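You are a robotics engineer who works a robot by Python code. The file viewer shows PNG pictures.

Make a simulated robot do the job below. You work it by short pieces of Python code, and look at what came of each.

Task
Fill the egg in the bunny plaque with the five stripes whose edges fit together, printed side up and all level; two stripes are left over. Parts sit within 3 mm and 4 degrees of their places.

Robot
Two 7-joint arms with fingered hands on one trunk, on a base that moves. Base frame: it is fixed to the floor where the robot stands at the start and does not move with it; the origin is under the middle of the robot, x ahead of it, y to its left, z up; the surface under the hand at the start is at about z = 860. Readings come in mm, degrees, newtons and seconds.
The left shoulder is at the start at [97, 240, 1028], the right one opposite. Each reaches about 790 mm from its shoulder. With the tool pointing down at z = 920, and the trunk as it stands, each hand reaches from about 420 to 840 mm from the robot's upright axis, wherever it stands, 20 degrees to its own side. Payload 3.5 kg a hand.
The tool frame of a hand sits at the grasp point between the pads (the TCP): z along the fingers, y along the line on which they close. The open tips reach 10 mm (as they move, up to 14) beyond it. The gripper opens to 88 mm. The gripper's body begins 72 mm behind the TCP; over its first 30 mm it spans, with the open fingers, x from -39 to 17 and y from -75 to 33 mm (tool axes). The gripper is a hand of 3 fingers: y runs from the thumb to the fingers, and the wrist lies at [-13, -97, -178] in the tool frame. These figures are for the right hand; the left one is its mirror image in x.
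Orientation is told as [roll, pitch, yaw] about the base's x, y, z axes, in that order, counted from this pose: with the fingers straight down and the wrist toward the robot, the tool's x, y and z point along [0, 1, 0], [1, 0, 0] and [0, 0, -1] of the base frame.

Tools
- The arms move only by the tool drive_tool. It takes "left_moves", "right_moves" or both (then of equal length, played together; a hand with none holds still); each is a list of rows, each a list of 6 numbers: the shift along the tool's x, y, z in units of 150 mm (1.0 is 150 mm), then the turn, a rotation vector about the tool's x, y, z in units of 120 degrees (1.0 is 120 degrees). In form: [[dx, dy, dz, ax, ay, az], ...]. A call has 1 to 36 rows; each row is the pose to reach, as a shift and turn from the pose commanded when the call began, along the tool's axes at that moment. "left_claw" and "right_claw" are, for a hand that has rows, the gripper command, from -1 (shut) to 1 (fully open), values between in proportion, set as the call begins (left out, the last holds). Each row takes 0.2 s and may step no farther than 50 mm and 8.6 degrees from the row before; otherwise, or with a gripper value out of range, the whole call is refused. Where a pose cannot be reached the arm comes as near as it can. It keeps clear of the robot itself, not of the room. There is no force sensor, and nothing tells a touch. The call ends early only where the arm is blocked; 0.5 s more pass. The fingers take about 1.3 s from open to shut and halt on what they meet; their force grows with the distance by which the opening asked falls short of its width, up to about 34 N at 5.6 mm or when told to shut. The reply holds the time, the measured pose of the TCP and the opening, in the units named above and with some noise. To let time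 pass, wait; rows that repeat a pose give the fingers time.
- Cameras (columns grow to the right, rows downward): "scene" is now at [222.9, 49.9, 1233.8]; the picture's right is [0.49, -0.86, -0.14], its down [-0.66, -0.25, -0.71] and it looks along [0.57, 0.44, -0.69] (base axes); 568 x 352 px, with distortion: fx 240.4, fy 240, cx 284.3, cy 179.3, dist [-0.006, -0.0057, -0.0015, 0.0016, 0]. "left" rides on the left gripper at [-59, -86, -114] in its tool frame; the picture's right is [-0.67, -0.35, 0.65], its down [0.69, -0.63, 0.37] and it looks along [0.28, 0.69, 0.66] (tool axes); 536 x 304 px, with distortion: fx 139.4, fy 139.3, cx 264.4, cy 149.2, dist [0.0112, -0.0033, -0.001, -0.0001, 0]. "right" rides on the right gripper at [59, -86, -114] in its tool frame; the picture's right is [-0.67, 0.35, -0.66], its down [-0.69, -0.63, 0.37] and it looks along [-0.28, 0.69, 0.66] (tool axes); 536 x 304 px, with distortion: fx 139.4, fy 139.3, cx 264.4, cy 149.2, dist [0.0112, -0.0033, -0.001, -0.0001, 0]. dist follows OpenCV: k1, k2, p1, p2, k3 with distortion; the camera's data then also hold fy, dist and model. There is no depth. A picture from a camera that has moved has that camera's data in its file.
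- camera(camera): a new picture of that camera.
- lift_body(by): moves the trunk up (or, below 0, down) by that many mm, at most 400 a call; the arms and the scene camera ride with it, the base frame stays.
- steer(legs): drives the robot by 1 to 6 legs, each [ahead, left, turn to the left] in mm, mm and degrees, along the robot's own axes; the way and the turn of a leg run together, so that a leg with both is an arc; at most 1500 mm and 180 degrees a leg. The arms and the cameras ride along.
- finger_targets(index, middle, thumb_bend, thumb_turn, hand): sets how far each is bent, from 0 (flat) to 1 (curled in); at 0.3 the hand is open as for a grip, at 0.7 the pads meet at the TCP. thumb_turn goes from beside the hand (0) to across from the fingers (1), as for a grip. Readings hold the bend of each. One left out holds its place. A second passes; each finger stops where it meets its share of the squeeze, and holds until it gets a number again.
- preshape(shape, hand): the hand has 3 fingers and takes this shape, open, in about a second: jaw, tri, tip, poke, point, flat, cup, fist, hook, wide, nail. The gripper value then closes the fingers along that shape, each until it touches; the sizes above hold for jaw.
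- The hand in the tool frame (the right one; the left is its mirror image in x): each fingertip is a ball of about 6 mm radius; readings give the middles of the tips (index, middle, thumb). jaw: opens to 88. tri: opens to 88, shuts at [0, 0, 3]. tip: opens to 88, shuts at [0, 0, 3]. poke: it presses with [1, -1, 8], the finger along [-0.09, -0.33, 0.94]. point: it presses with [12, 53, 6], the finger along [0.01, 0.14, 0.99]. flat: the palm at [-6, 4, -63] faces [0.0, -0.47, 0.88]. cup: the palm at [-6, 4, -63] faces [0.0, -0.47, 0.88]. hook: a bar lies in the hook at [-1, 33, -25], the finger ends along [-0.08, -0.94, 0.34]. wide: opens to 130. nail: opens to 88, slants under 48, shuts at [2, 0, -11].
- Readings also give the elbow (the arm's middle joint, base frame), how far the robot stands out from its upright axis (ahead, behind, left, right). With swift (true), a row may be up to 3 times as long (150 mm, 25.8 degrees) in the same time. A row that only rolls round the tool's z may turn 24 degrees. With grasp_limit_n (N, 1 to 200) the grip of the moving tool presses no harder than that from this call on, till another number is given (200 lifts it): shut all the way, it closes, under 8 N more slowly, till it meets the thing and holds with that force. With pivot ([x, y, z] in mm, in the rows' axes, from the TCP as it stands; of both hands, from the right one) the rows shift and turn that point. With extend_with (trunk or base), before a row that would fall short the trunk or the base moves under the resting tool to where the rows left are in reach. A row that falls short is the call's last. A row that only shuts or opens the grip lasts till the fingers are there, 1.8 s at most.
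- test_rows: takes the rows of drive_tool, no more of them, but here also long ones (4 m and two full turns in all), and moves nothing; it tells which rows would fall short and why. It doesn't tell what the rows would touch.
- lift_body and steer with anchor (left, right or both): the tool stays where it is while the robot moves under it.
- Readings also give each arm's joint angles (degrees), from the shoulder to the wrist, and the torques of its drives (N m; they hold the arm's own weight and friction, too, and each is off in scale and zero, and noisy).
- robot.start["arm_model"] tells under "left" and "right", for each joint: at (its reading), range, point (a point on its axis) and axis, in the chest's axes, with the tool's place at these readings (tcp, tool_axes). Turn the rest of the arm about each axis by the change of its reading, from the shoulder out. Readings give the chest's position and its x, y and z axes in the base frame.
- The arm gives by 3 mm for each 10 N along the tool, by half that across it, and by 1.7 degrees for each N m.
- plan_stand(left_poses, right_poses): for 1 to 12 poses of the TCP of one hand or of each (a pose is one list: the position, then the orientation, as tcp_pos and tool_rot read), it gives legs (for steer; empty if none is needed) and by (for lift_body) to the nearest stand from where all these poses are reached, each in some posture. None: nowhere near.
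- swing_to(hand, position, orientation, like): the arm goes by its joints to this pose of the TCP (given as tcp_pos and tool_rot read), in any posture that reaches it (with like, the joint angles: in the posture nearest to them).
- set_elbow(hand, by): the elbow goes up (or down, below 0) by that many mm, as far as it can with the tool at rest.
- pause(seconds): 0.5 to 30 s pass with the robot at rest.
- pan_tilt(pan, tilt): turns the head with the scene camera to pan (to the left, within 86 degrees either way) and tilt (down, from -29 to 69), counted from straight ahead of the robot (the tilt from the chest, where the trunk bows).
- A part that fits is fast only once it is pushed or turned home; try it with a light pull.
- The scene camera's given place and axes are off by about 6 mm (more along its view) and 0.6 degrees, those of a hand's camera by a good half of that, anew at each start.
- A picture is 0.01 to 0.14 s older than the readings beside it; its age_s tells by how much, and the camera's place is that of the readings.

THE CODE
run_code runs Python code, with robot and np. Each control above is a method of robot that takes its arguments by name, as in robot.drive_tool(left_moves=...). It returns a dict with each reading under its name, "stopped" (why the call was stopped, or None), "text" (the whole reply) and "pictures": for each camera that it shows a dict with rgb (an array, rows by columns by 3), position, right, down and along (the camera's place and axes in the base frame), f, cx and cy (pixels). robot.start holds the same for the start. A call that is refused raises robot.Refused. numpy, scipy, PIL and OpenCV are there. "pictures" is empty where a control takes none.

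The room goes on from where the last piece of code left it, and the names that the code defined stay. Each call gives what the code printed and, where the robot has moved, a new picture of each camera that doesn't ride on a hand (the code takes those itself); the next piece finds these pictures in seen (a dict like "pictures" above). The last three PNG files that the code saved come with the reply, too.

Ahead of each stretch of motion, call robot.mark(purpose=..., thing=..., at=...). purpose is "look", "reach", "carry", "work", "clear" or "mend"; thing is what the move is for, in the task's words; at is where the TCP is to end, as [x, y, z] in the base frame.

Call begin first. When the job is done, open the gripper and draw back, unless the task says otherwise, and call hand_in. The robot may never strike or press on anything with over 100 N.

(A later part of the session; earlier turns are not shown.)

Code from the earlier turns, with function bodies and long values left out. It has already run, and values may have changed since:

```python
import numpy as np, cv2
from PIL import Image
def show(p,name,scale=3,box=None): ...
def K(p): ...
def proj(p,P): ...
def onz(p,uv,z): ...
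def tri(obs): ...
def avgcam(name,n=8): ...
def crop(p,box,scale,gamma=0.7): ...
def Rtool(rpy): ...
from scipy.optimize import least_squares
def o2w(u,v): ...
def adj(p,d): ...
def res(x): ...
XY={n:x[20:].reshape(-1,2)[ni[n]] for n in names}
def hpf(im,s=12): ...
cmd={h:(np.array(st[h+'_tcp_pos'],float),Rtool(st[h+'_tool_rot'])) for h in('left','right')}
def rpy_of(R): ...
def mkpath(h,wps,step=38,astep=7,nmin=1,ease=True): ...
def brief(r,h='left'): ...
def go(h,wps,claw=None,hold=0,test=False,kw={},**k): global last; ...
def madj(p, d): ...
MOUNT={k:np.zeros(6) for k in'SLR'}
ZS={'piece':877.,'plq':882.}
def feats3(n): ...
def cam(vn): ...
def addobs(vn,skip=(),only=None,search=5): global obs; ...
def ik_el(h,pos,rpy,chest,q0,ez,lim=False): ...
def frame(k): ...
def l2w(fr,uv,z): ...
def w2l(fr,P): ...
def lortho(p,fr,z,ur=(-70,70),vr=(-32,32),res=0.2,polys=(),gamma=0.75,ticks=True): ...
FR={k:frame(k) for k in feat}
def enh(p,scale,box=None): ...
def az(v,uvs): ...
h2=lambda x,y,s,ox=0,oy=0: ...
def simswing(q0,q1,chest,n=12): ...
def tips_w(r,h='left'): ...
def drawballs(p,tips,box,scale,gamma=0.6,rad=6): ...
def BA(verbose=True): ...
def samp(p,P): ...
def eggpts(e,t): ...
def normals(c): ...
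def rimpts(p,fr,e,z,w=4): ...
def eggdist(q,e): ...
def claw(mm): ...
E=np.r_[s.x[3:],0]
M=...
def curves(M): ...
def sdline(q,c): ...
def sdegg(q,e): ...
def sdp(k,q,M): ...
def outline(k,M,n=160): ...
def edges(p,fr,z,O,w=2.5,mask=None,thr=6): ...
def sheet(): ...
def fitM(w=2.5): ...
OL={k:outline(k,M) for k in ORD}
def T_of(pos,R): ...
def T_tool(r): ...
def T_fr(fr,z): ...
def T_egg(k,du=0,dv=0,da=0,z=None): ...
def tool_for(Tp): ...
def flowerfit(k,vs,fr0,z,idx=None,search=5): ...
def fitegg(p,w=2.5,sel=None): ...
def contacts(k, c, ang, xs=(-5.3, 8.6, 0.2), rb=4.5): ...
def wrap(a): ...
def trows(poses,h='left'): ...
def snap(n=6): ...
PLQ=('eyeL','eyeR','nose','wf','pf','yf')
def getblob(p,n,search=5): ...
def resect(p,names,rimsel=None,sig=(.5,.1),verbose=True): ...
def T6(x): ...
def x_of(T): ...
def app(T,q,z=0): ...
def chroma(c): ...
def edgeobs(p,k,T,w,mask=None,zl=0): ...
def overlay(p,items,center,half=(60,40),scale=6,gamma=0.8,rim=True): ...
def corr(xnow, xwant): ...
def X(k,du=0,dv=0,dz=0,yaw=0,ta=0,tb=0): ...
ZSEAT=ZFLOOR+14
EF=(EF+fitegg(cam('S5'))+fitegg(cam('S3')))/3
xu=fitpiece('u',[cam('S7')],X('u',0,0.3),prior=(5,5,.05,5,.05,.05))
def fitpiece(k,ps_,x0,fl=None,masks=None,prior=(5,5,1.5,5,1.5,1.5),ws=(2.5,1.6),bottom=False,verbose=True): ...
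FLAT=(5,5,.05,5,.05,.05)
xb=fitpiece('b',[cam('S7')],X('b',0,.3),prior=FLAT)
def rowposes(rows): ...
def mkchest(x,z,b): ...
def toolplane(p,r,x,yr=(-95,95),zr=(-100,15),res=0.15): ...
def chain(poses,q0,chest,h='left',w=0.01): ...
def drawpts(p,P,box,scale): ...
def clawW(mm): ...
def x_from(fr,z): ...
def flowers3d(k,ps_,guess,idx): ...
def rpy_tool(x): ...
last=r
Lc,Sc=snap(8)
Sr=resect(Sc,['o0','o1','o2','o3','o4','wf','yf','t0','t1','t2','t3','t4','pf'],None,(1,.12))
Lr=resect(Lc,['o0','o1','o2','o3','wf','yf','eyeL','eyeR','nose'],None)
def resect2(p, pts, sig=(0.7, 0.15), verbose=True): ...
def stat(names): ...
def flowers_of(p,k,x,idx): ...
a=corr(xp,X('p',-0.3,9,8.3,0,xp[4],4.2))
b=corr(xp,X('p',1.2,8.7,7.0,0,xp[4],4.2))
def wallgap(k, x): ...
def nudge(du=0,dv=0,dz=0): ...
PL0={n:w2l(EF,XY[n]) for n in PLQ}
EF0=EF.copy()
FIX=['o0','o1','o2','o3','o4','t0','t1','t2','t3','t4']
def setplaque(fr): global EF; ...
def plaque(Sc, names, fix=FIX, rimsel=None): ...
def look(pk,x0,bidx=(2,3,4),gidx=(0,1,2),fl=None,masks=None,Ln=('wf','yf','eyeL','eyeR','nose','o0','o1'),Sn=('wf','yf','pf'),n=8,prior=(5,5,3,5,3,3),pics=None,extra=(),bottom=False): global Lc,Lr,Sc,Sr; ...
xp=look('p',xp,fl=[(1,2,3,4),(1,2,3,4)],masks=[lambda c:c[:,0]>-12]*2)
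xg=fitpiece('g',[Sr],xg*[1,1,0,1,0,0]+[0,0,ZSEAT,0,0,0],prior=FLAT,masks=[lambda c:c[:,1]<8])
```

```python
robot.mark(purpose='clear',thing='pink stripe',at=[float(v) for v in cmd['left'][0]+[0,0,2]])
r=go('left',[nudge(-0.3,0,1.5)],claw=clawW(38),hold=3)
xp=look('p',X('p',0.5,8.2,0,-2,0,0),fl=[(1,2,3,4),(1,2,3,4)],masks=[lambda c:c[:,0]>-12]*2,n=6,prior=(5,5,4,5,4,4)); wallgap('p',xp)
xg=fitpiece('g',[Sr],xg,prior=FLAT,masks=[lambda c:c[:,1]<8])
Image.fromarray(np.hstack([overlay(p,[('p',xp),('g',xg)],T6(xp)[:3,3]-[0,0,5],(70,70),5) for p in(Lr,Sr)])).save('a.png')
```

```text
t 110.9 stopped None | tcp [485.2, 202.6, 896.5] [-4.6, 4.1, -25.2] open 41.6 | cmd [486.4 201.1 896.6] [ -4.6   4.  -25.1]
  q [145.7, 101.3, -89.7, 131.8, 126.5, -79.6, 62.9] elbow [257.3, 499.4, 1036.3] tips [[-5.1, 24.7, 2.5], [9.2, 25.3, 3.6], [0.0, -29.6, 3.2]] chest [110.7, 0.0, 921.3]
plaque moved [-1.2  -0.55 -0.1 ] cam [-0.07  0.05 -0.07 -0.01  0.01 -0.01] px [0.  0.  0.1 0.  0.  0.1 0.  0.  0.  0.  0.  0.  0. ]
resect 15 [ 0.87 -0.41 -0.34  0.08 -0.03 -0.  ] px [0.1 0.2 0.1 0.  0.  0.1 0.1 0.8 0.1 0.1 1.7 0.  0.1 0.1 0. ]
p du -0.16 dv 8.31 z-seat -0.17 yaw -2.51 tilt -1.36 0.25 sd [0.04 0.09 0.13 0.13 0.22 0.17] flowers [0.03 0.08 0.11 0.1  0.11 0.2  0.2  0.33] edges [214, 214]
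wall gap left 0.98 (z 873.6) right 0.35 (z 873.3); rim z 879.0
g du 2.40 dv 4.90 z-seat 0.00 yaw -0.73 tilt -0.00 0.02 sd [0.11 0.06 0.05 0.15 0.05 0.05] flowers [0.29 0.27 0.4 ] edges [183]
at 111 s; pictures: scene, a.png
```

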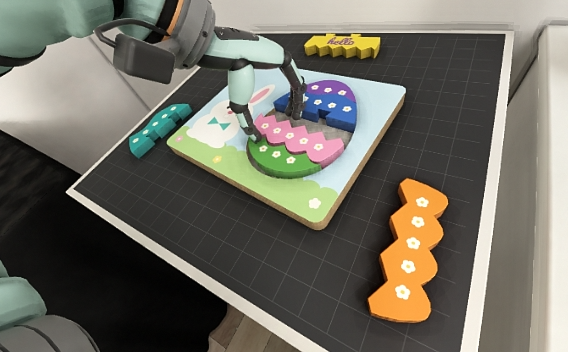

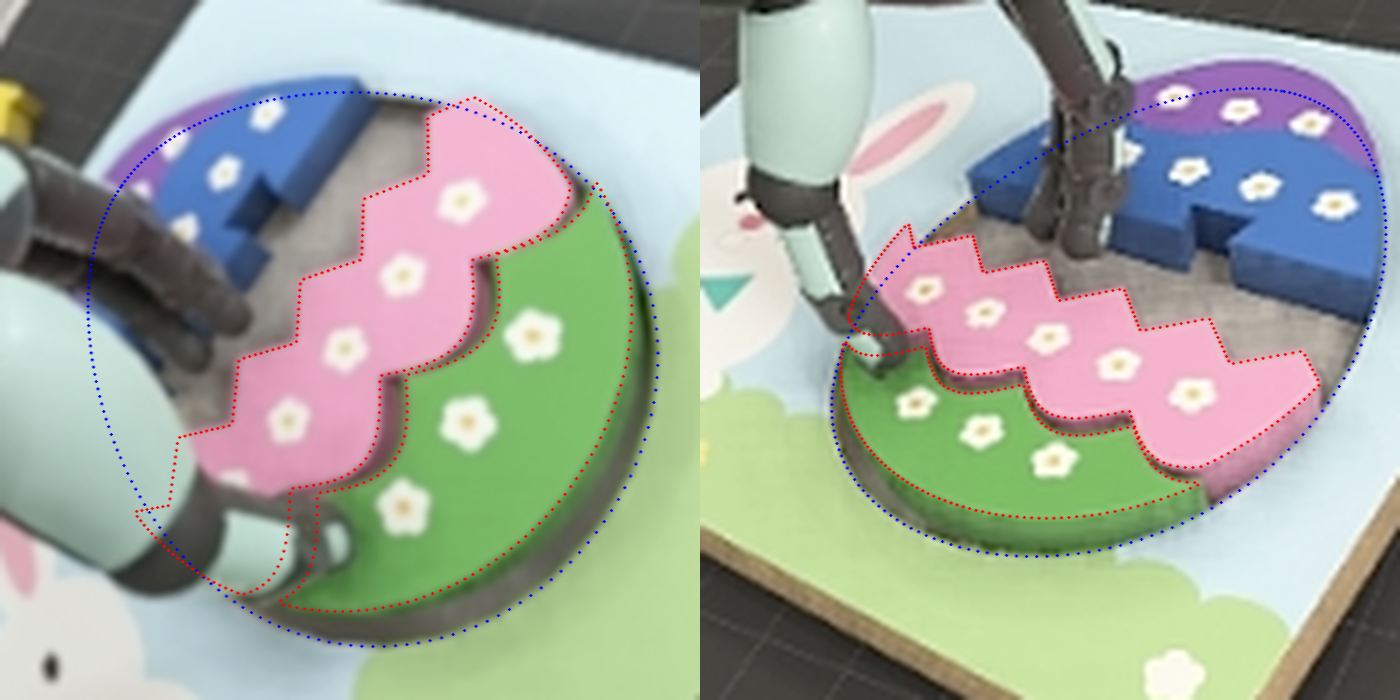

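```python
op=[0,16,EF[2]]; tipm=np.mean(last['left_fingertips'][:2],0)
def tcp_for(uv,z,o=op,t=None): return l2w(EF,uv,z)-Rtool(o)@(tipm if t is None else t)
pa=tcp_for([-6,2.5],883.5); pb=tcp_for([-6,-11],883.5); print(pa,pb)
w=[(tcp_for([-12,2],898,[-2,10,-17]),[-2,10,-17],10),(pa+[0,0,7],op,8),(pa,op,6)]
if go('left',w+[(pb,op,4)],test=True,astep=5):
    robot.mark(purpose='reach',thing='pink stripe, its zigzag edge',at=[float(v) for v in pa])
    r=go('left',w,ease=False,astep=5); print(w2l(EF,tips_w(r)).round(1),tips_w(r)[:,2].round(1))
    robot.mark(purpose='work',thing='pink and green stripes, slide them home',at=[float(v) for v in pb])
    r=go('left',[(pb,op,3)],ease=False); print(w2l(EF,tips_w(r)).round(1),tips_w(r)[:,2].round(1))
    Lc,Sc=snap(6); Sr=plaque(Sc,('wf','yf','pf'))
    show(Sc,'b.png',5,(200,50,420,230)); show(Lc,'l.png',2.6)
```

```text
[483.72279427 183.91153044 893.32278207] [470.36738007 185.88204093 893.32278207]
11 every row is in reach
left fingertips at the last pose, as now bent (base frame): [[493.0, 178.0, 883.0], [495.0, 192.0, 883.0], [441.0, 191.0, 899.0]]
t 112.6 stopped None | tcp [484.1, 185.2, 897.0] [0.1, 15.3, -8.1] open 37.5 | cmd [483.7 183.9 893.3] [-0.  16.  -8.4]
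  q [151.4, 87.9, -93.8, 126.6, 134.4, -97.7, 90.9] elbow [307.1, 460.3, 1069.6] tips [[-5.1, 24.7, 2.5], [8.9, 21.2, 1.6], [-0.2, -26.5, 2.9]] chest [109.5, -0.0, 921.9]
[[ -0.3   2.7]
 [-14.3  -0.5]
 [ -5.  -46.8]] [888.1 889.9 901.2]
t 114.1 stopped None | tcp [470.6, 186.4, 895.5] [0.1, 15.7, -8.0] open 39.1 | cmd [470.4 185.9 893.3] [-0.  16.  -8.4]
  q [152.2, 89.4, -93.6, 129.3, 135.3, -98.2, 92.6] elbow [299.1, 465.7, 1068.5] tips [[-5.1, 24.7, 2.5], [9.3, 27.0, 3.7], [-0.2, -26.5, 2.9]] chest [110.6, -0.8, 921.4]
[[  0.4 -10.9]
 [-14.   -9.1]
 [ -4.1 -60.3]] [886.4 884.6 899.9]
plaque moved [-1.07 -0.55 -0.09] cam [-0.15  0.12 -0.05 -0.    0.01 -0.01] px [0.  0.  0.1 0.  0.  0.1 0.  0.  0.  0.  0.  0.  0. ]
at 114 s; pictures: scene, b.png, l.png
```

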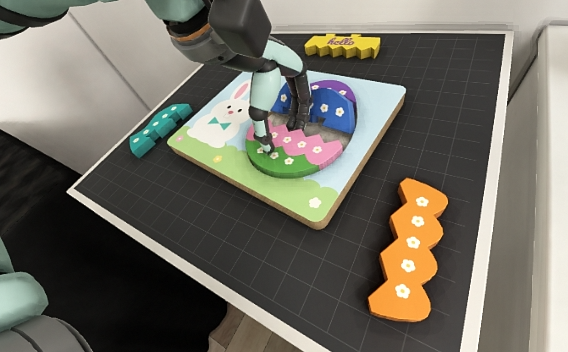

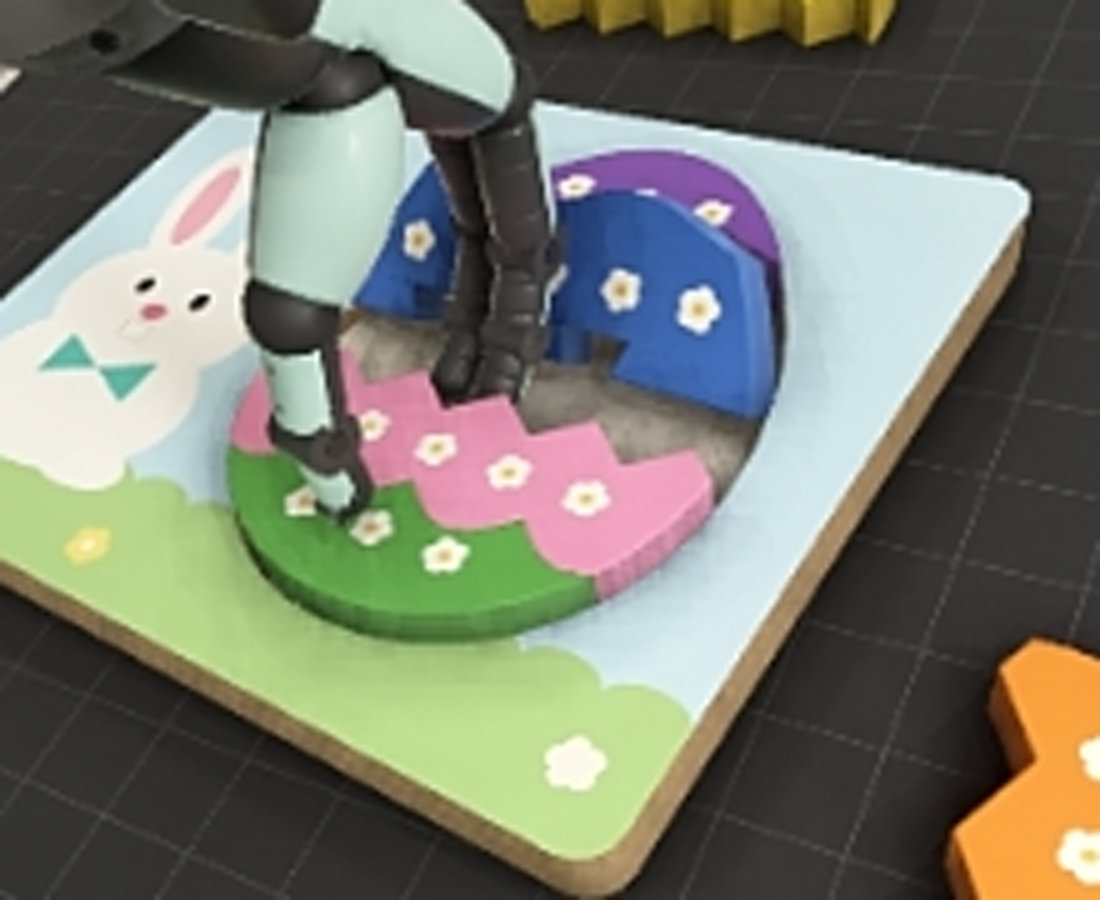

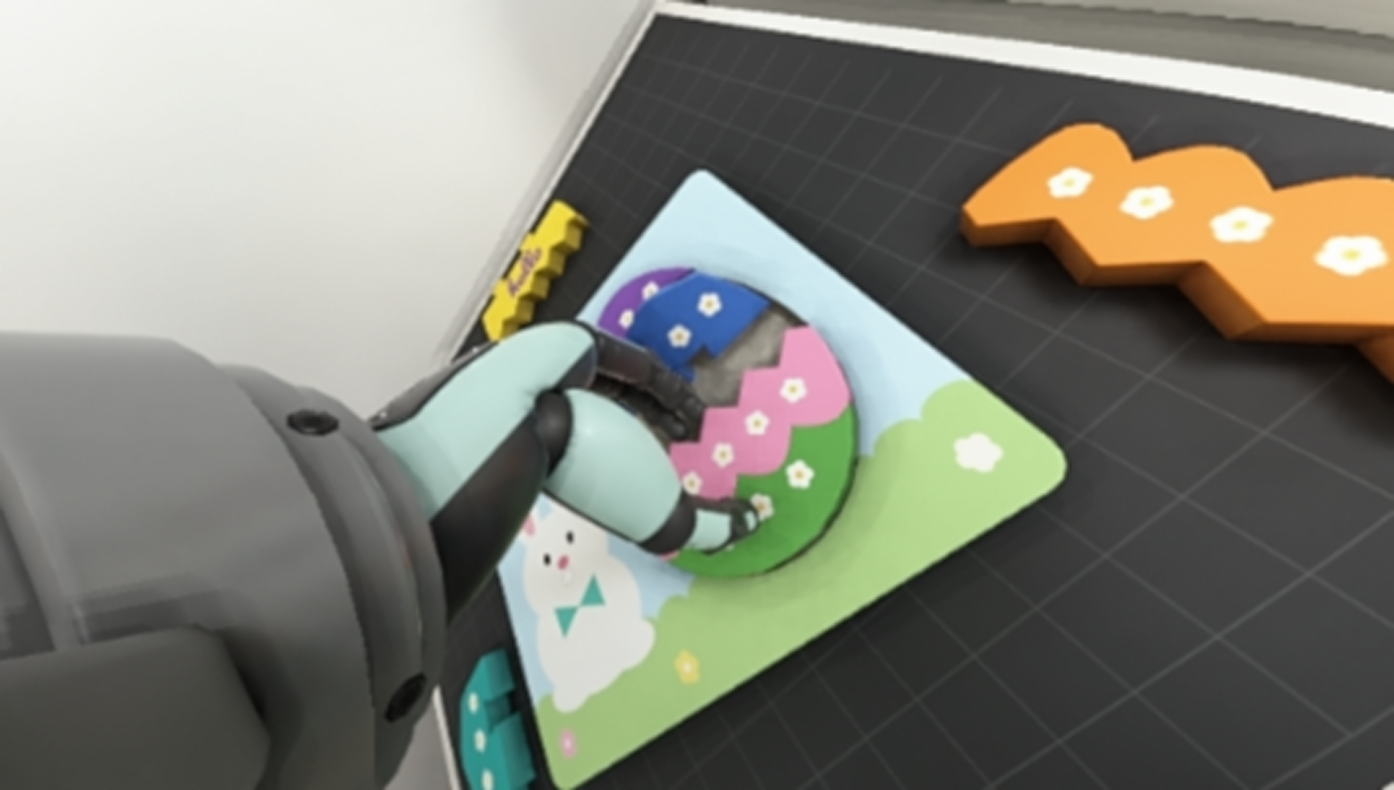

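```python
Lc,Sc=snap(10); Sr=plaque(Sc,('wf','yf','pf'))
xg=fitpiece('g',[Sr],X('g',0.5,0.5),fl=[(2,)],prior=FLAT,masks=[lambda c:c[:,0]>5],ws=(3,2,1.5))
xp=fitpiece('p',[Sr],X('p',0,1),fl=[(2,3,4)],prior=FLAT,masks=[lambda c:c[:,0]>-5],ws=(3,2,1.5))
Lr=resect2(Lc,stat(('wf','yf','eyeL','eyeR','nose','o0','o1','o2'))+flowers_of(Sr,'p',xp,(2,3,4))+flowers_of(Sr,'g',xg,(2,)))
for a,b in(((698,308),(710,303)),((621,289),(679,336))):
    X_,e=tri([(Sr,h2(*a,5,200,50)),(Lr,h2(*b,2.6))]); print(w2l(EF,X_).round(1),X_[2].round(1),e)
cand=[]
for tilt in(25,35,45):
    x=fitpiece('b',[Lr,Sr],np.r_[0,w2l(EF,X_)[1],X_[2],0,tilt,0],fl=[(3,4),(0,3,4)],masks=[lambda c:c[:,0]>12,lambda c:(c[:,0]>8)|(c[:,0]<-36)],prior=(5,5,5,5,15,5),ws=(4,3,2,1.5)); cand.append(x)
xb2=cand[1]
def both(x,k):
    return [app(T6(x),OL[k][0],0),app(T6(x),OL[k][0],-14)]
top,bot=both(xb2,'b'); qb=np.c_[w2l(EF,bot),bot[:,2]]
for nm,q in(('flat L',[-58,-19.7]),('flat R',[58,-19.7]),('wave L corner',[-41,18.8]),('trough',[-17.6,11.6]),('crest',[17,21.4]),('wave R corner',[45.5,12])):
    P=app(T6(xb2),q,-14); Pt=app(T6(xb2),q,0); print(nm,'bottom',w2l(EF,P).round(1),P[2].round(1),'top',w2l(EF,Pt).round(1),Pt[2].round(1))
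Image.fromarray(np.hstack([overlay(p,[('p',xp),('g',xg),('b',xb2),('u',xu)],T6(xb2)[:3,3]-[15,0,5],(58,58),6) for p in(Lr,Sr)])).save('a.png')
Rn=madj(avgcam('right',6),MOUNT['R']); show(Rn,'r.png',6,(0,0,200,80))
```

```text
plaque moved [-1.07 -0.56 -0.1 ] cam [-0.15  0.12 -0.05 -0.    0.01 -0.01] px [0.  0.  0.1 0.  0.  0.1 0.  0.  0.  0.  0.  0.  0. ]
g du 1.42 dv 1.59 z-seat 0.00 yaw 0.93 tilt 0.00 -0.00 sd [0.1  0.13 0.05 0.28 0.05 0.05] flowers [0.51] edges [124]
p du 0.72 dv 1.01 z-seat -0.01 yaw 0.92 tilt -0.02 0.01 sd [0.08 0.11 0.05 0.18 0.05 0.05] flowers [0.15 0.12 0.2 ] edges [197]
resect 12 [ 0.84 -0.   -0.67 -0.07  0.01 -0.01] px [0.1 0.  0.1 0.1 0.1 0.1 0.  0.1 0.2 0.  0.  0.1]
[40.2 17.1] 898.5 [array([ 0., -0.]), array([0., 0.])]
[19.7 18.3] 897.4 [array([-0.,  0.]), array([-0., -0.])]
b du 0.34 dv -18.63 z-seat 10.49 yaw -0.45 tilt 51.17 -2.54 sd [0.14 0.24 0.25 0.31 0.7  0.41] flowers [0.15 0.6  1.34 0.73 1.28] edges [142, 185]
b du 0.35 dv -18.64 z-seat 10.45 yaw -0.60 tilt 51.79 -2.73 sd [0.16 0.26 0.26 0.33 0.71 0.41] flowers [0.18 0.57 1.31 0.62 1.24] edges [141, 192]
b du 0.37 dv -18.66 z-seat 10.47 yaw -0.62 tilt 51.90 -2.77 sd [0.16 0.26 0.26 0.34 0.71 0.41] flowers [0.19 0.58 1.32 0.64 1.25] edges [141, 192]
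flat L bottom [-56.7  16. ] 872.0 top [-57.1   5. ] 880.7
flat R bottom [59.2 15.3] 876.6 top [58.8  4.3] 885.3
wave L corner bottom [-40.7  39.7] 903.0 top [-41.1  28.7] 911.6
trough bottom [-17.1  35.1] 898.2 top [-17.5  24.1] 906.9
crest bottom [17.2 40.9] 907.3 top [16.8 29.9] 915.9
wave R corner bottom [45.9 34.9] 901.0 top [45.5 23.9] 909.7
at 114 s; pictures: a.png, r.png
```

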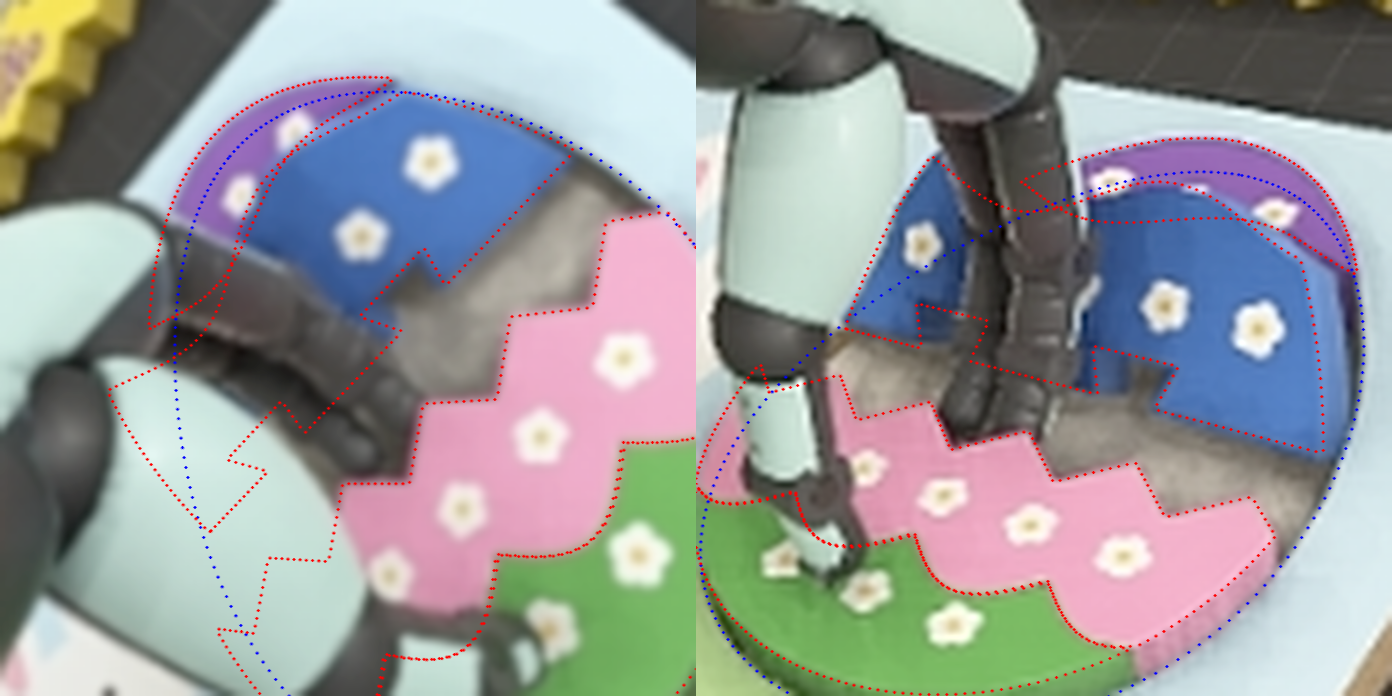

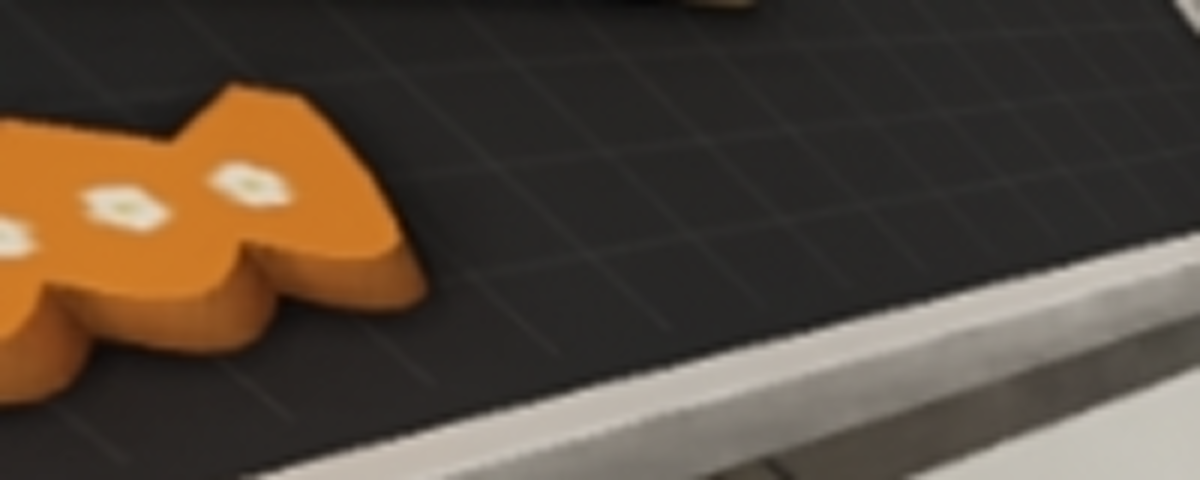

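```python
Image.fromarray(crop(Sr,(262,72,368,142),13,0.6)).save('a.png')
Image.fromarray(crop(Lr,(222,92,322,176),13,0.6)).save('b.png')
print(last['left_joint torques'],last['left_bend'])
ob=[(Lr,[40,0],(710,303),2.6,(0,0)),(Lr,[20,0],(679,336),2.6,(0,0)),(Sr,[40,0],(698,308),5,(200,50)),(Sr,[20,0],(621,289),5,(200,50)),(Sr,[-40,0],(418,241),5,(200,50))]
ob=[(p,q,np.array(h2(*a,s_,*o))) for p,q,a,s_,o in ob]
s=least_squares(lambda x:np.concatenate([(proj(p,app(T6(x),q))-uv) for p,q,uv in ob]+[(x[4:5]-51)/5]),xb2); print(s.x.round(2),s.fun.round(2))
```

```text
[5.86, -2.11, 3.36, -3.18, 0.04, 0.16, -0.09] [0.52, 0.5, 0.53, 1.0]
[ 3.0000e-02  1.7670e+01  8.9772e+02 -4.4000e-01  5.1000e+01 -1.0300e+00] [-0.15  0.02  0.2  -0.04  0.04 -0.03 -0.1   0.05  0.02 -0.05 -0.  ]
at 114 s; pictures: a.png, b.png
```

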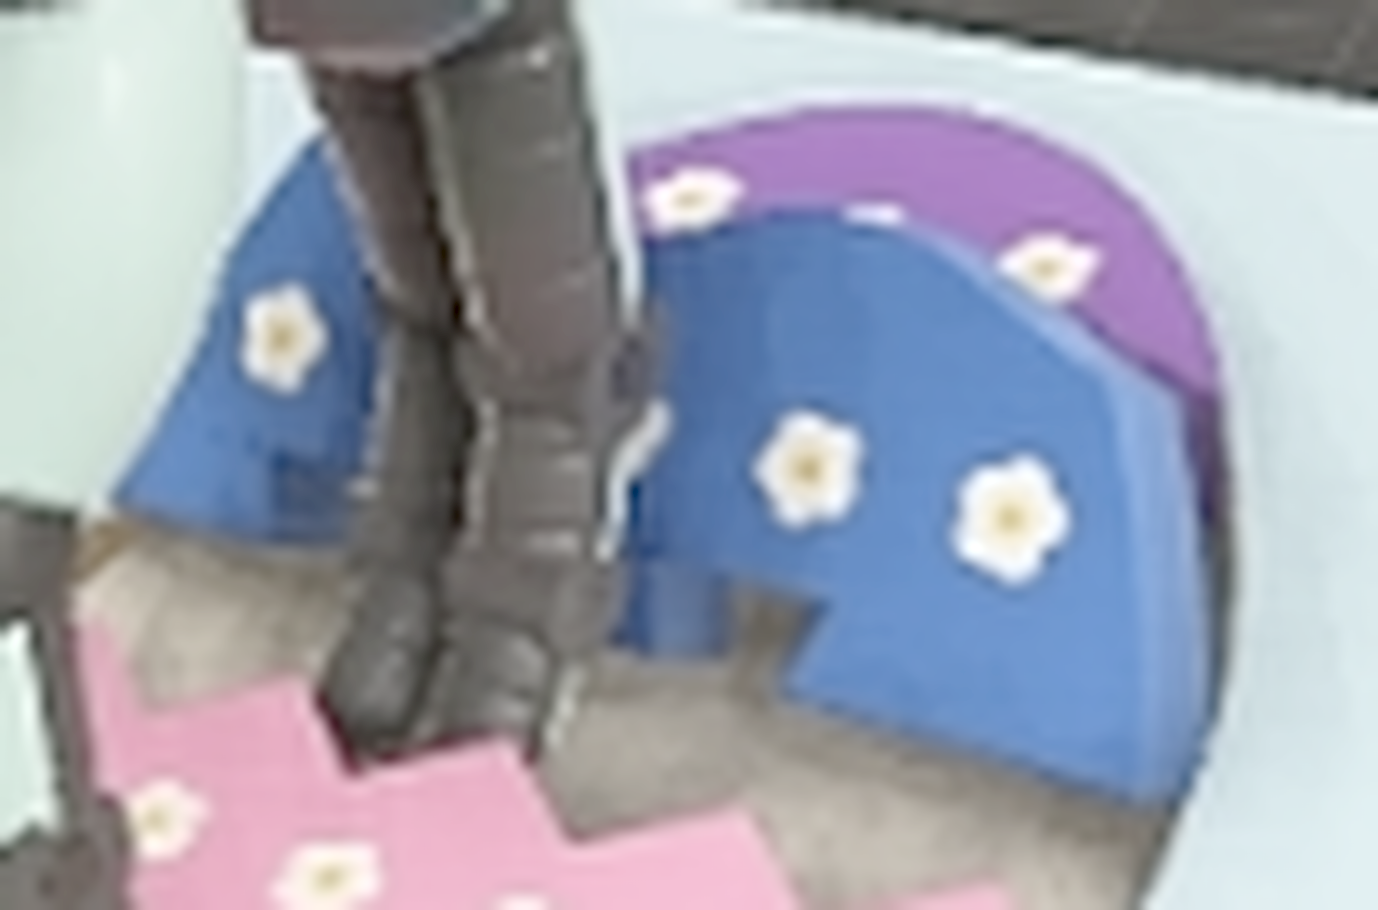

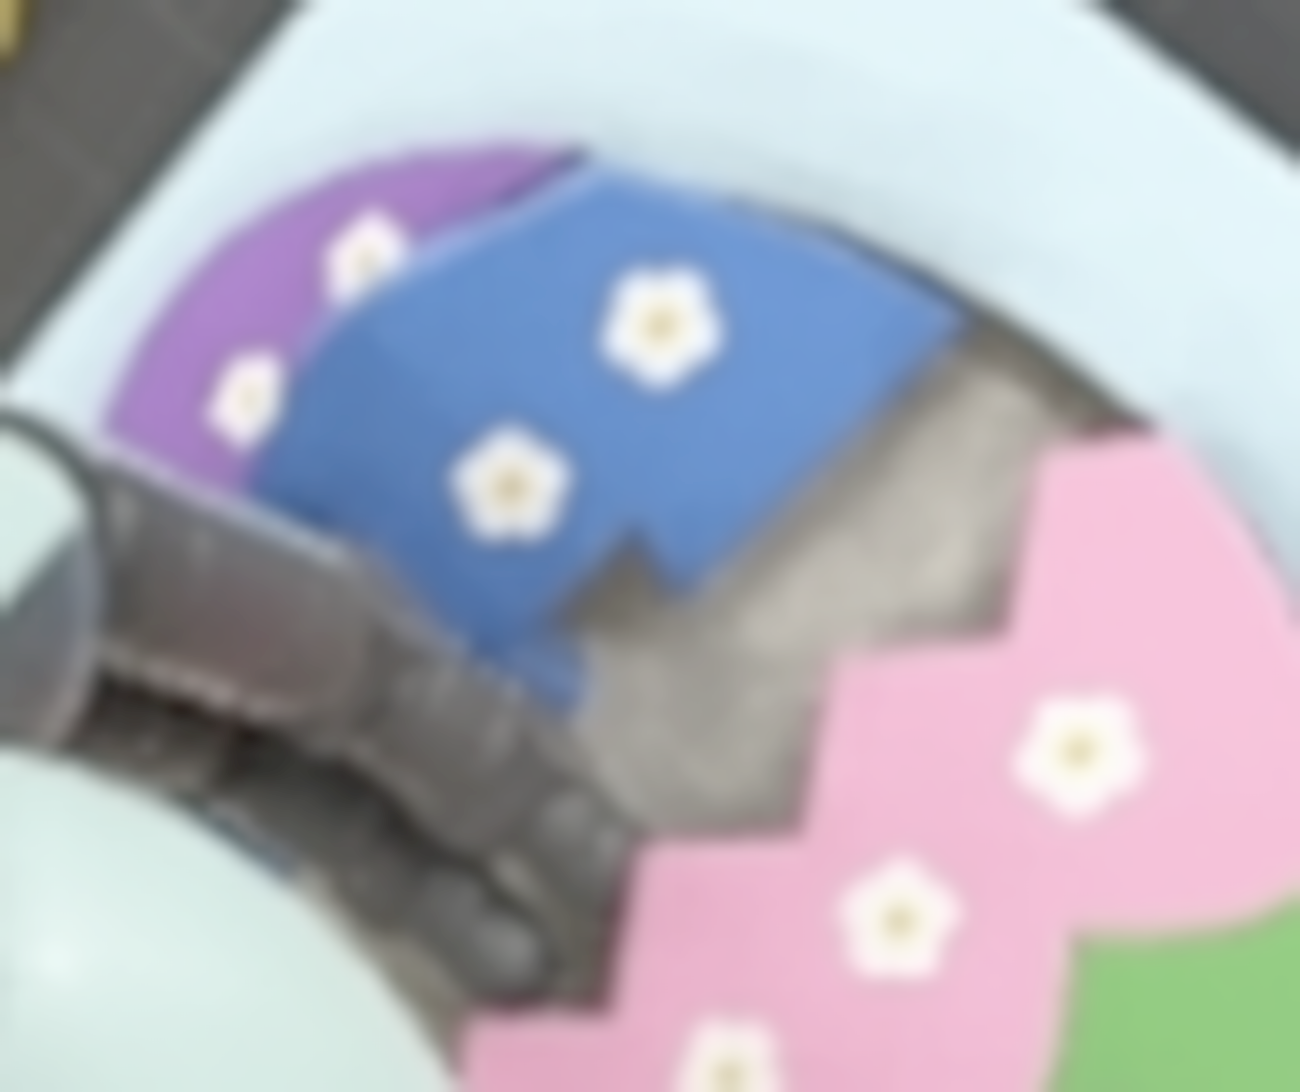

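```python
w=[nudge(0,1.5,3)+(2.2,),nudge(0,4.5,6.3)+(2.5,),nudge(0,7.5,8.5)+(2.5,),nudge(0,8.5,11.5)+(3,),nudge(0,6,15)+(4,)]
robot.mark(purpose='mend',thing='blue stripe, tipped up by a fingernail: let it down flat',at=[float(v) for v in w[-1][0]])
r=go('left',w,ease=False); print(w2l(EF,tips_w(r)).round(1),tips_w(r)[:,2].round(1))
Lc,Sc=snap(8); Sr=plaque(Sc,('wf','yf','pf'))
show(Sc,'b.png',5,(200,50,420,230)); show(Lc,'l.png',2.6)
```

```text
t 115.8 stopped None | tcp [475.5, 185.6, 907.5] [0.1, 16.0, -8.4] open 38.2 | cmd [476.3 185.  908.3] [-0.  16.  -8.4]
  q [153.2, 88.5, -93.2, 126.4, 137.9, -100.1, 91.5] elbow [300.8, 460.1, 1072.7] tips [[-5.1, 24.7, 2.5], [8.4, 25.1, 3.1], [-0.2, -26.5, 2.9]] chest [111.0, 0.0, 921.9]
[[  0.7  -6.2]
 [-12.8  -5.9]
 [ -4.2 -55.5]] [898.3 897.6 912. ]
plaque moved [-1.13 -0.52 -0.08] cam [ 0.04  0.04  0.03 -0.01  0.01 -0.01] px [0.1 0.  0.1 0.  0.  0.1 0.  0.  0.  0.  0.  0.  0. ]
at 116 s; pictures: scene, b.png, l.png
```

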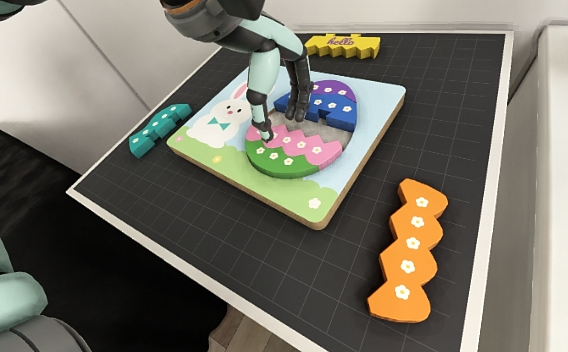

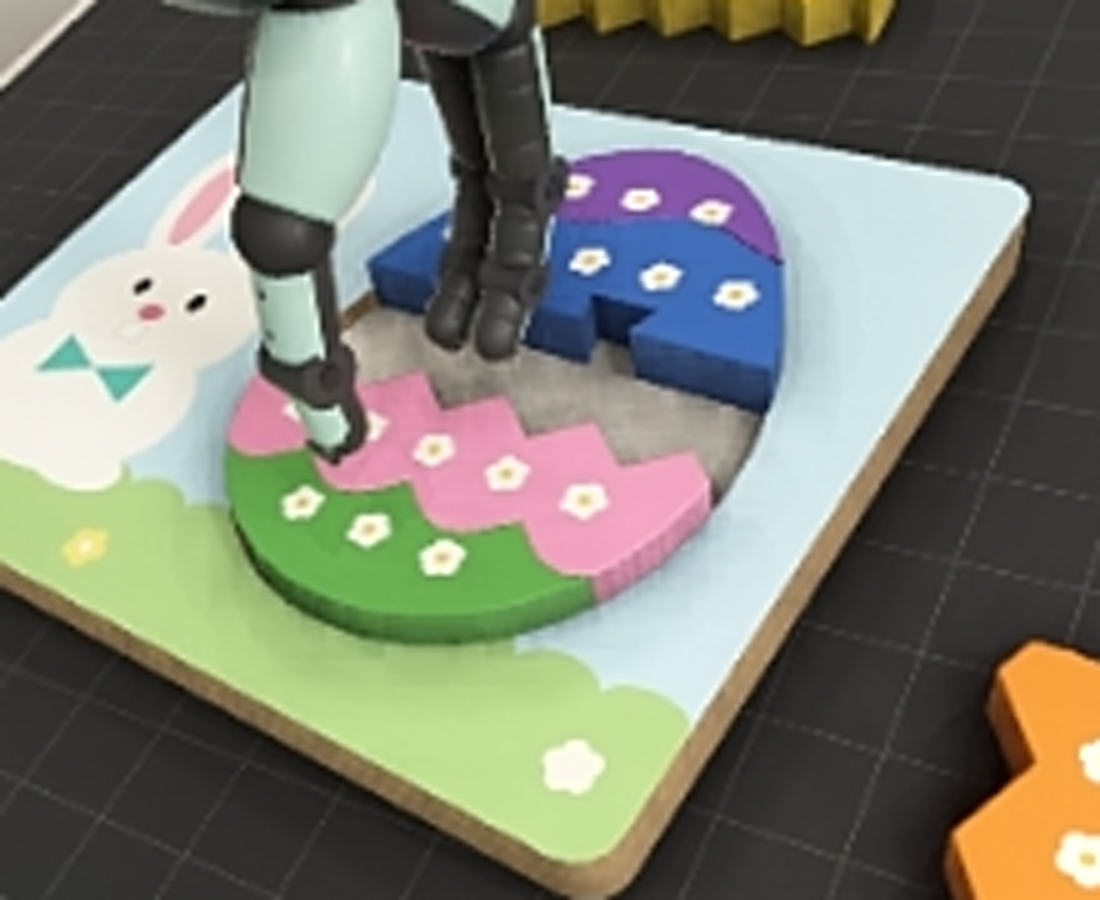

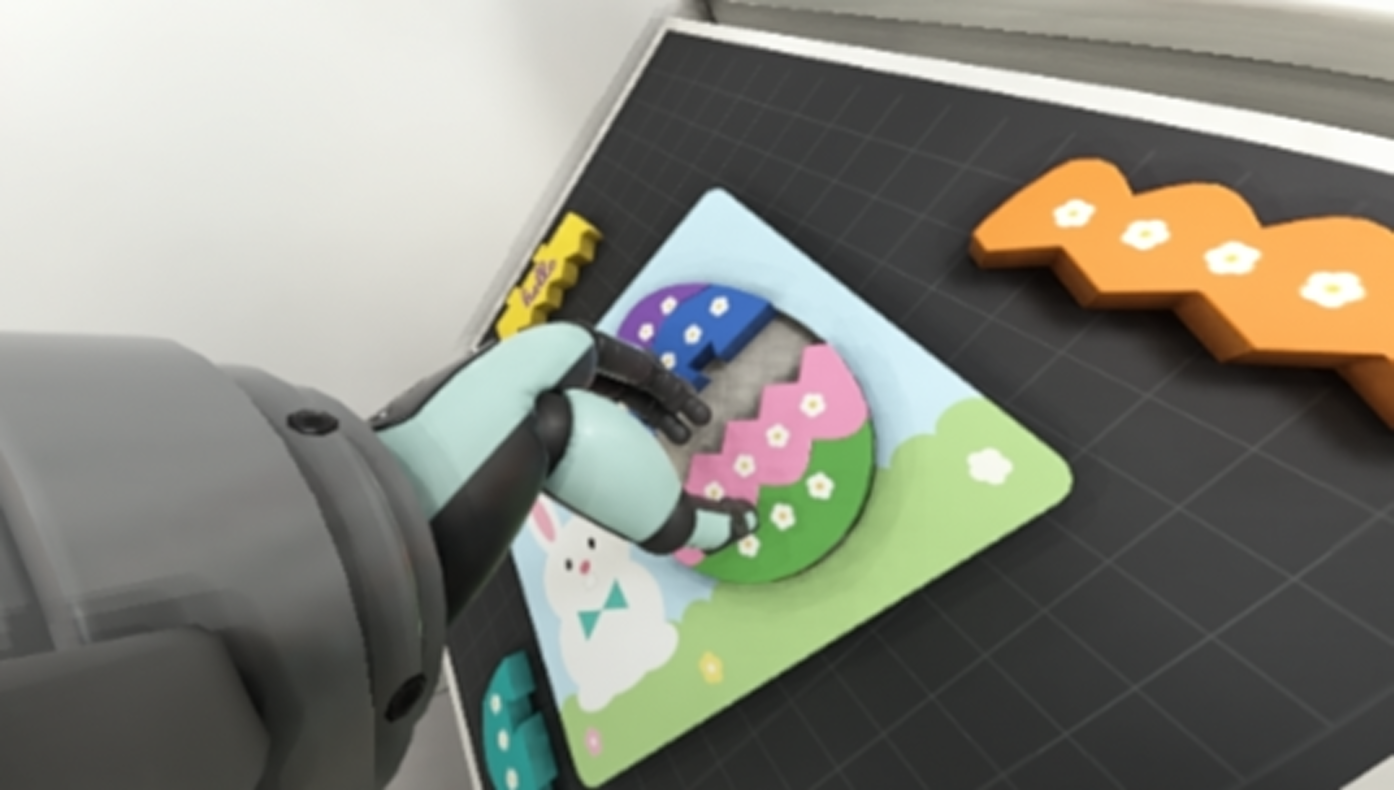

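```python
def flat(k,x): return np.array([x[0],x[1],ZSEAT,x[3],0,0])
def seated(Sr,Lr=None,fl={},masks={}):
    global xu,xb,xp,xg
    out=[]
    for k,x in zip('ubpg',(xu,xb,xp,xg)):
        out.append(fitpiece(k,[Sr],flat(k,x),fl=[fl[k]] if k in fl else None,masks=[masks.get(k)],prior=FLAT,ws=(2.5,1.5)))
    xu,xb,xp,xg=out
seated(Sr,fl={'b':(2,3,4),'p':(2,3,4),'u':(1,2)},masks={'b':lambda c:c[:,0]>0,'p':lambda c:c[:,0]>-8})
Lr=resect2(Lc,stat(('wf','yf','pf','eyeL','eyeR','nose','o0','o1','o2','o3','t0','t1')))
for k,x,fl in(('b',xb,[(3,4),(2,3,4)]),('p',xp,[(2,3,4),(2,3,4)]),('g',xg,[(1,2),(0,1,2)])): fitpiece(k,[Lr,Sr],x,fl=fl,masks=[lambda c:c[:,0]>5]*2,prior=(5,5,1,5,.3,.3))
def gaps(xy,others):
    P=app(T6(xy),OL['y'][0]); out={}
    for k,x in others:
        q=app(np.linalg.inv(T6(x)),P)[:,:2]; out[k]=round(float(sdp(k,q,M).min()),2)
    q=w2l(EF,P); d=-sdegg(q,E); out['L']=round(float(d[q[:,0]<0].min()),2); out['R']=round(float(d[q[:,0]>0].min()),2)
    return out
print(gaps(X('y',xb[0],xb[1]-M['fb'],0,xb[3]),[('b',xb),('p',xp)]))
```

```text
u du -0.79 dv 0.06 z-seat -0.01 yaw 1.69 tilt -0.02 -0.01 sd [0.25 0.13 0.05 0.43 0.05 0.05] flowers [0.27 0.28] edges [172]
b du 0.35 dv 0.40 z-seat 0.01 yaw 0.03 tilt 0.03 0.00 sd [0.15 0.17 0.05 0.29 0.05 0.05] flowers [0.48 0.47 0.49] edges [181]
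p du 0.75 dv 1.09 z-seat -0.02 yaw 0.88 tilt -0.04 0.00 sd [0.08 0.1  0.05 0.18 0.05 0.05] flowers [0.09 0.12 0.19] edges [203]
g du 1.23 dv 1.78 z-seat 0.01 yaw 0.90 tilt 0.00 0.02 sd [0.08 0.05 0.05 0.11 0.05 0.05] flowers [0.22 0.26 0.25] edges [265]
resect 11 [-0.3  -0.58 -0.29 -0.07  0.11  0.1 ] px [0.1 0.  0.  0.1 0.  0.1 0.  0.  0.  0.1 0.1]
b du -0.37 dv 1.12 z-seat -0.70 yaw 0.07 tilt 0.65 0.11 sd [0.11 0.24 0.25 0.29 0.23 0.26] flowers [0.13 0.14 0.35 0.29 0.24] edges [161, 169]
p du 0.43 dv 1.31 z-seat -0.52 yaw 0.99 tilt -0.74 0.08 sd [0.05 0.09 0.18 0.14 0.22 0.2 ] flowers [0.07 0.07 0.12 0.14 0.12 0.15] edges [169, 169]
g du 2.86 dv 0.38 z-seat 2.51 yaw 0.95 tilt -0.13 0.07 sd [0.09 0.09 0.16 0.21 0.26 0.24] flowers [1.64 2.06 0.4  0.23 0.2 ] edges [118, 120]
{'b': 0.71, 'p': -0.59, 'L': 0.55, 'R': -0.13}
at 116 s; pictures: none, as the robot has not moved
```

```python
tipm=np.mean(last['left_fingertips'][:2],0)
pa=tcp_for([6.3,-7],883.); pb=tcp_for([6.3,-15.3],883.)
robot.mark(purpose='work',thing='pink and green stripes, slide them home',at=[float(v) for v in pb])
r=go('left',[(pa+[0,0,9],op,9),(pa,op,5),(pb,op,2.5)],ease=False); print(w2l(EF,tips_w(r)).round(1),tips_w(r)[:,2].round(1))
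Lc,Sc=snap(8); Sr=plaque(Sc,('wf','yf','pf'))
seated(Sr,fl={'b':(3,4),'p':(3,4),'u':(2,),'g':(0,2)},masks={'b':lambda c:c[:,0]>15,'p':lambda c:c[:,0]>15,'u':lambda c:c[:,0]>5,'g':lambda c:abs(c[:,0])>12})
show(Sc,'b.png',5,(200,50,420,230))
print(gaps(X('y',xb[0],xb[1]-M['fb'],0,xb[3]),[('b',xb),('p',xp)]))
```

```text
t 117.6 stopped None | tcp [465.3, 175.8, 892.8] [0.1, 16.0, -8.4] open 38.8 | cmd [464.5 174.8 892.6] [-0.  16.  -8.4]
  q [152.2, 87.8, -93.1, 130.3, 135.5, -97.7, 94.8] elbow [304.8, 456.1, 1074.7] tips [[-5.1, 24.7, 2.5], [8.4, 25.1, 3.1], [-0.2, -26.5, 2.9]] chest [111.3, -0.1, 921.9]
[[ 11.9 -14.8]
 [ -1.6 -14.5]
 [  7.  -64.1]] [883.6 882.9 897.3]
plaque moved [-1.1  -0.56 -0.1 ] cam [-0.09  0.11 -0.12 -0.01  0.02 -0.01] px [0.1 0.  0.  0.  0.  0.1 0.  0.  0.  0.  0.  0.  0. ]
u du -1.15 dv 0.00 z-seat -0.00 yaw 2.21 tilt -0.00 -0.00 sd [0.28 0.2  0.05 0.42 0.05 0.05] flowers [0.44] edges [101]
b du 0.33 dv 0.52 z-seat 0.01 yaw -0.15 tilt 0.02 0.00 sd [0.16 0.28 0.05 0.42 0.05 0.05] flowers [0.5  0.48] edges [134]
p du 0.14 dv -0.63 z-seat -0.01 yaw 0.67 tilt -0.02 0.00 sd [0.08 0.18 0.05 0.28 0.05 0.05] flowers [0.11 0.15] edges [143]
g du 0.74 dv 0.08 z-seat 0.00 yaw 0.63 tilt 0.00 0.00 sd [0.1  0.07 0.05 0.13 0.05 0.05] flowers [0.24 0.24] edges [174]
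{'b': 0.63, 'p': 0.75, 'L': 0.5, 'R': -0.14}
at 118 s; pictures: scene, b.png
```

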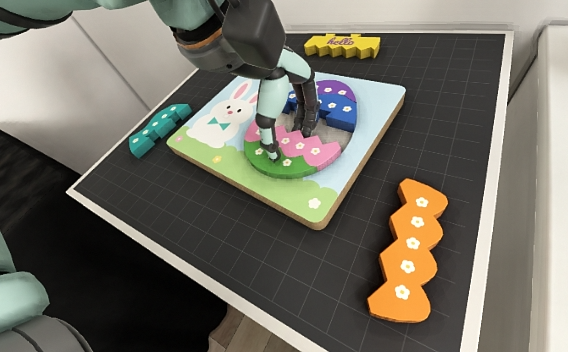

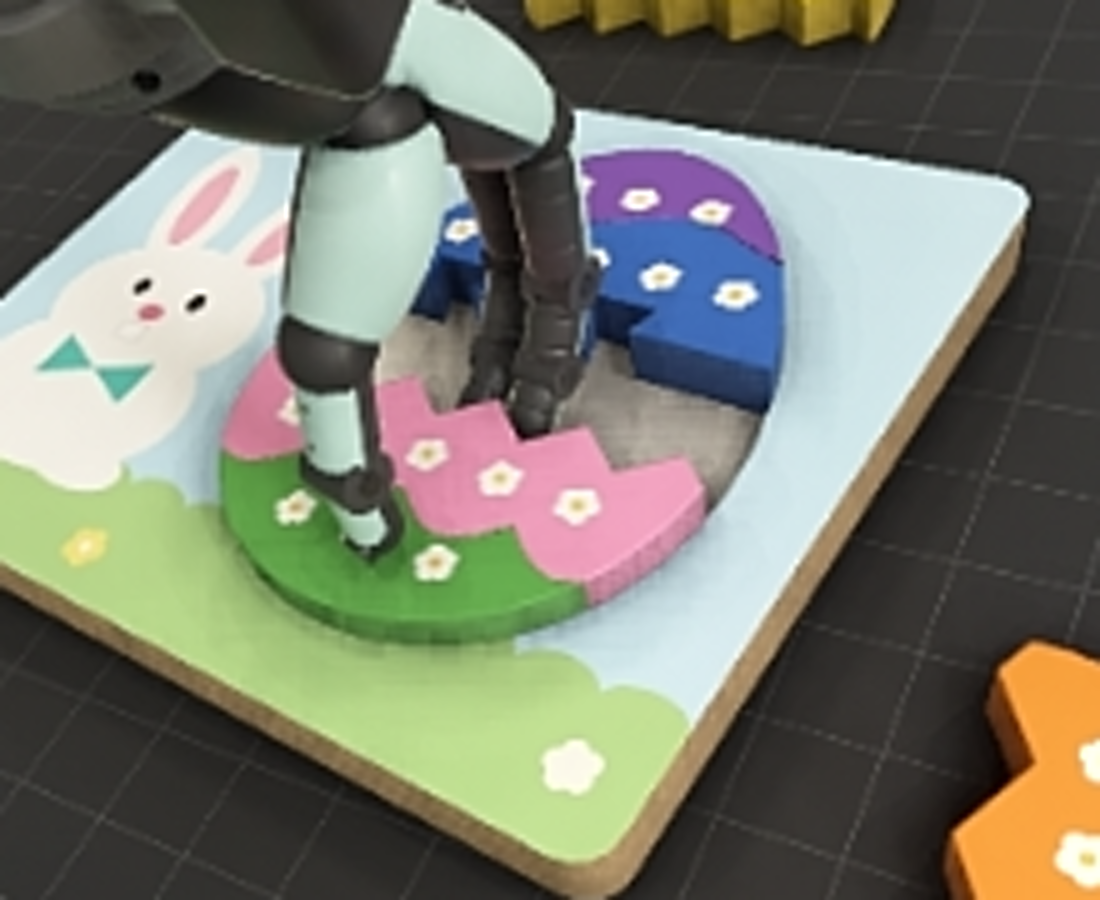

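```python
def yel_fit(ps_,x0,**k): return fitpiece('y',ps_,x0,**k)
xy0=fitpiece('y',[Sr],x_from(FR['y'],ZS['piece']),prior=FLAT); Ty=T6(xy0); FY=np.r_[Ty[:2,3],np.degrees(np.arctan2(Ty[1,1],Ty[0,1]))]; print(FY,FR['y'])
print(contacts('y',[5.9,6.3],0,rb=5).round(1))
gp=l2w(FY,[5.9,6.3],874.3); og=[0,0,FY[2]]
pc=cmd['left'][0]
w1=[nudge(0,-0.9,0)+(1.5,)]
w=[nudge(0,2.5,4)+(5,),(nudge(0,4,22)[0],[0,12,-8],12),(gp+[-50,-4,42],[0,2,-4]),(gp+[0,0,24],og,20)]
if go('left',w1+w+[(gp,og)],test=True):
    r=go('left',w1)
    robot.mark(purpose='clear',thing='pink stripe',at=[float(v) for v in w[1][0]])
    r=go('left',w[:2],ease=False)
    robot.mark(purpose='reach',thing='yellow stripe',at=[float(v) for v in gp])
    r=go('left',w[2:],claw=clawW(58))
    Lc,Sc=snap(10); show(Lc,'l.png',2.6); Sr=plaque(Sc,PLQ,rimsel=lambda q:(q[:,1]>-14)&(q[:,1]<8)&(q[:,0]>0))
    seated(Sr)
    Image.fromarray(np.hstack([lortho(p,FY,ZS['piece'],vr=(-30,40),polys=[OL['y'][0]]) for p in(Lc,Sr)])).save('a.png')
    Image.fromarray(lortho(Sr,EF,ZSEAT,(-70,70),(-88,88),0.15,[w2l(EF,app(T6(x),OL[k][0])) for k,x in zip('ubpg',(xu,xb,xp,xg))],ticks=False)).save('b.png')
    print(w2l(FY,tips_w(r)).round(1),tips_w(r)[:,2].round(1))
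```

```text
y du -55.85 dv 200.04 z-seat -14.10 yaw 5.09 tilt -0.02 0.00 sd [0.13 0.14 0.05 0.17 0.05 0.05] flowers [] edges [295]
[707.78252231 203.33427144  -3.29507937] [707.41304271 202.78226939  -3.39389344]
[[ 24.6   0. ]
 [ 15.6   0. ]
 [-24.4 -40.1]]
14 every row is in reach
left fingertips at the last pose, as now bent (base frame): [[738.0, 192.0, 871.0], [739.0, 206.0, 871.0], [688.0, 200.0, 871.0]]
t 118.0 stopped None | tcp [463.4, 176.7, 890.6] [0.1, 16.0, -8.4] open 38.8 | cmd [463.6 174.9 892.6] [-0.  16.  -8.4]
  q [152.1, 88.0, -93.0, 130.5, 135.5, -97.7, 94.7] elbow [307.7, 458.9, 1070.5] tips [[-4.9, 26.4, 2.9], [8.4, 25.1, 3.1], [-0.2, -26.5, 2.9]] chest [111.3, -0.2, 921.9]
t 119.0 stopped None | tcp [466.9, 175.3, 914.1] [-0.1, 12.1, -7.8] open 38.4 | cmd [468.4 174.2 914.6] [ 0. 12. -8.]
  q [154.5, 88.5, -91.5, 129.8, 135.7, -99.3, 95.8] elbow [302.1, 459.5, 1075.3] tips [[-5.3, 25.2, 2.5], [8.4, 25.1, 3.1], [-0.2, -26.5, 2.9]] chest [110.9, 0.0, 922.0]
t 121.4 stopped None | tcp [713.6, 196.5, 897.3] [0.1, 0.3, -3.5] open 57.5 | cmd [713.7 197.1 898.3] [ 0.   0.  -3.3]
  q [133.2, 69.3, -87.2, 85.9, 108.8, -81.8, 68.9] elbow [395.9, 394.2, 1038.0] tips [[-4.7, 35.5, 3.0], [9.2, 34.4, 3.0], [-0.5, -36.1, 3.1]] chest [111.8, -1.0, 921.5]
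plaque moved [-1.83 -0.16 -0.27] cam [-0.18  0.1  -0.09 -0.02  0.    0.  ] px [0.1 0.  0.  0.1 0.1 0.1 0.1 0.  0.  0.  0.1 0.1 0.1 0.  0.1 0. ]
u du -0.43 dv 0.21 z-seat -0.01 yaw 1.04 tilt -0.02 -0.01 sd [0.14 0.11 0.05 0.25 0.05 0.05] flowers [0.14 0.19 0.09] edges [223]
b du 0.03 dv 0.32 z-seat 0.01 yaw 0.21 tilt 0.01 0.01 sd [0.1  0.08 0.05 0.11 0.05 0.05] flowers [0.18 0.11 0.16 0.13 0.31] edges [361]
p du 0.21 dv -0.54 z-seat -0.03 yaw 0.69 tilt -0.05 -0.01 sd [0.07 0.06 0.05 0.09 0.05 0.05] flowers [0.29 0.2  0.25 0.18 0.24] edges [369]
g du 0.63 dv 0.19 z-seat -0.00 yaw 0.60 tilt -0.00 0.00 sd [0.08 0.05 0.05 0.11 0.05 0.05] flowers [0.1  0.16 0.18] edges [258]
[[ 11.3  41.7]
 [ -2.6  40.6]
 [  6.9 -29.9]] [894.1 894.1 894.4]
at 121 s; pictures: scene, l.png, a.png, b.png
```

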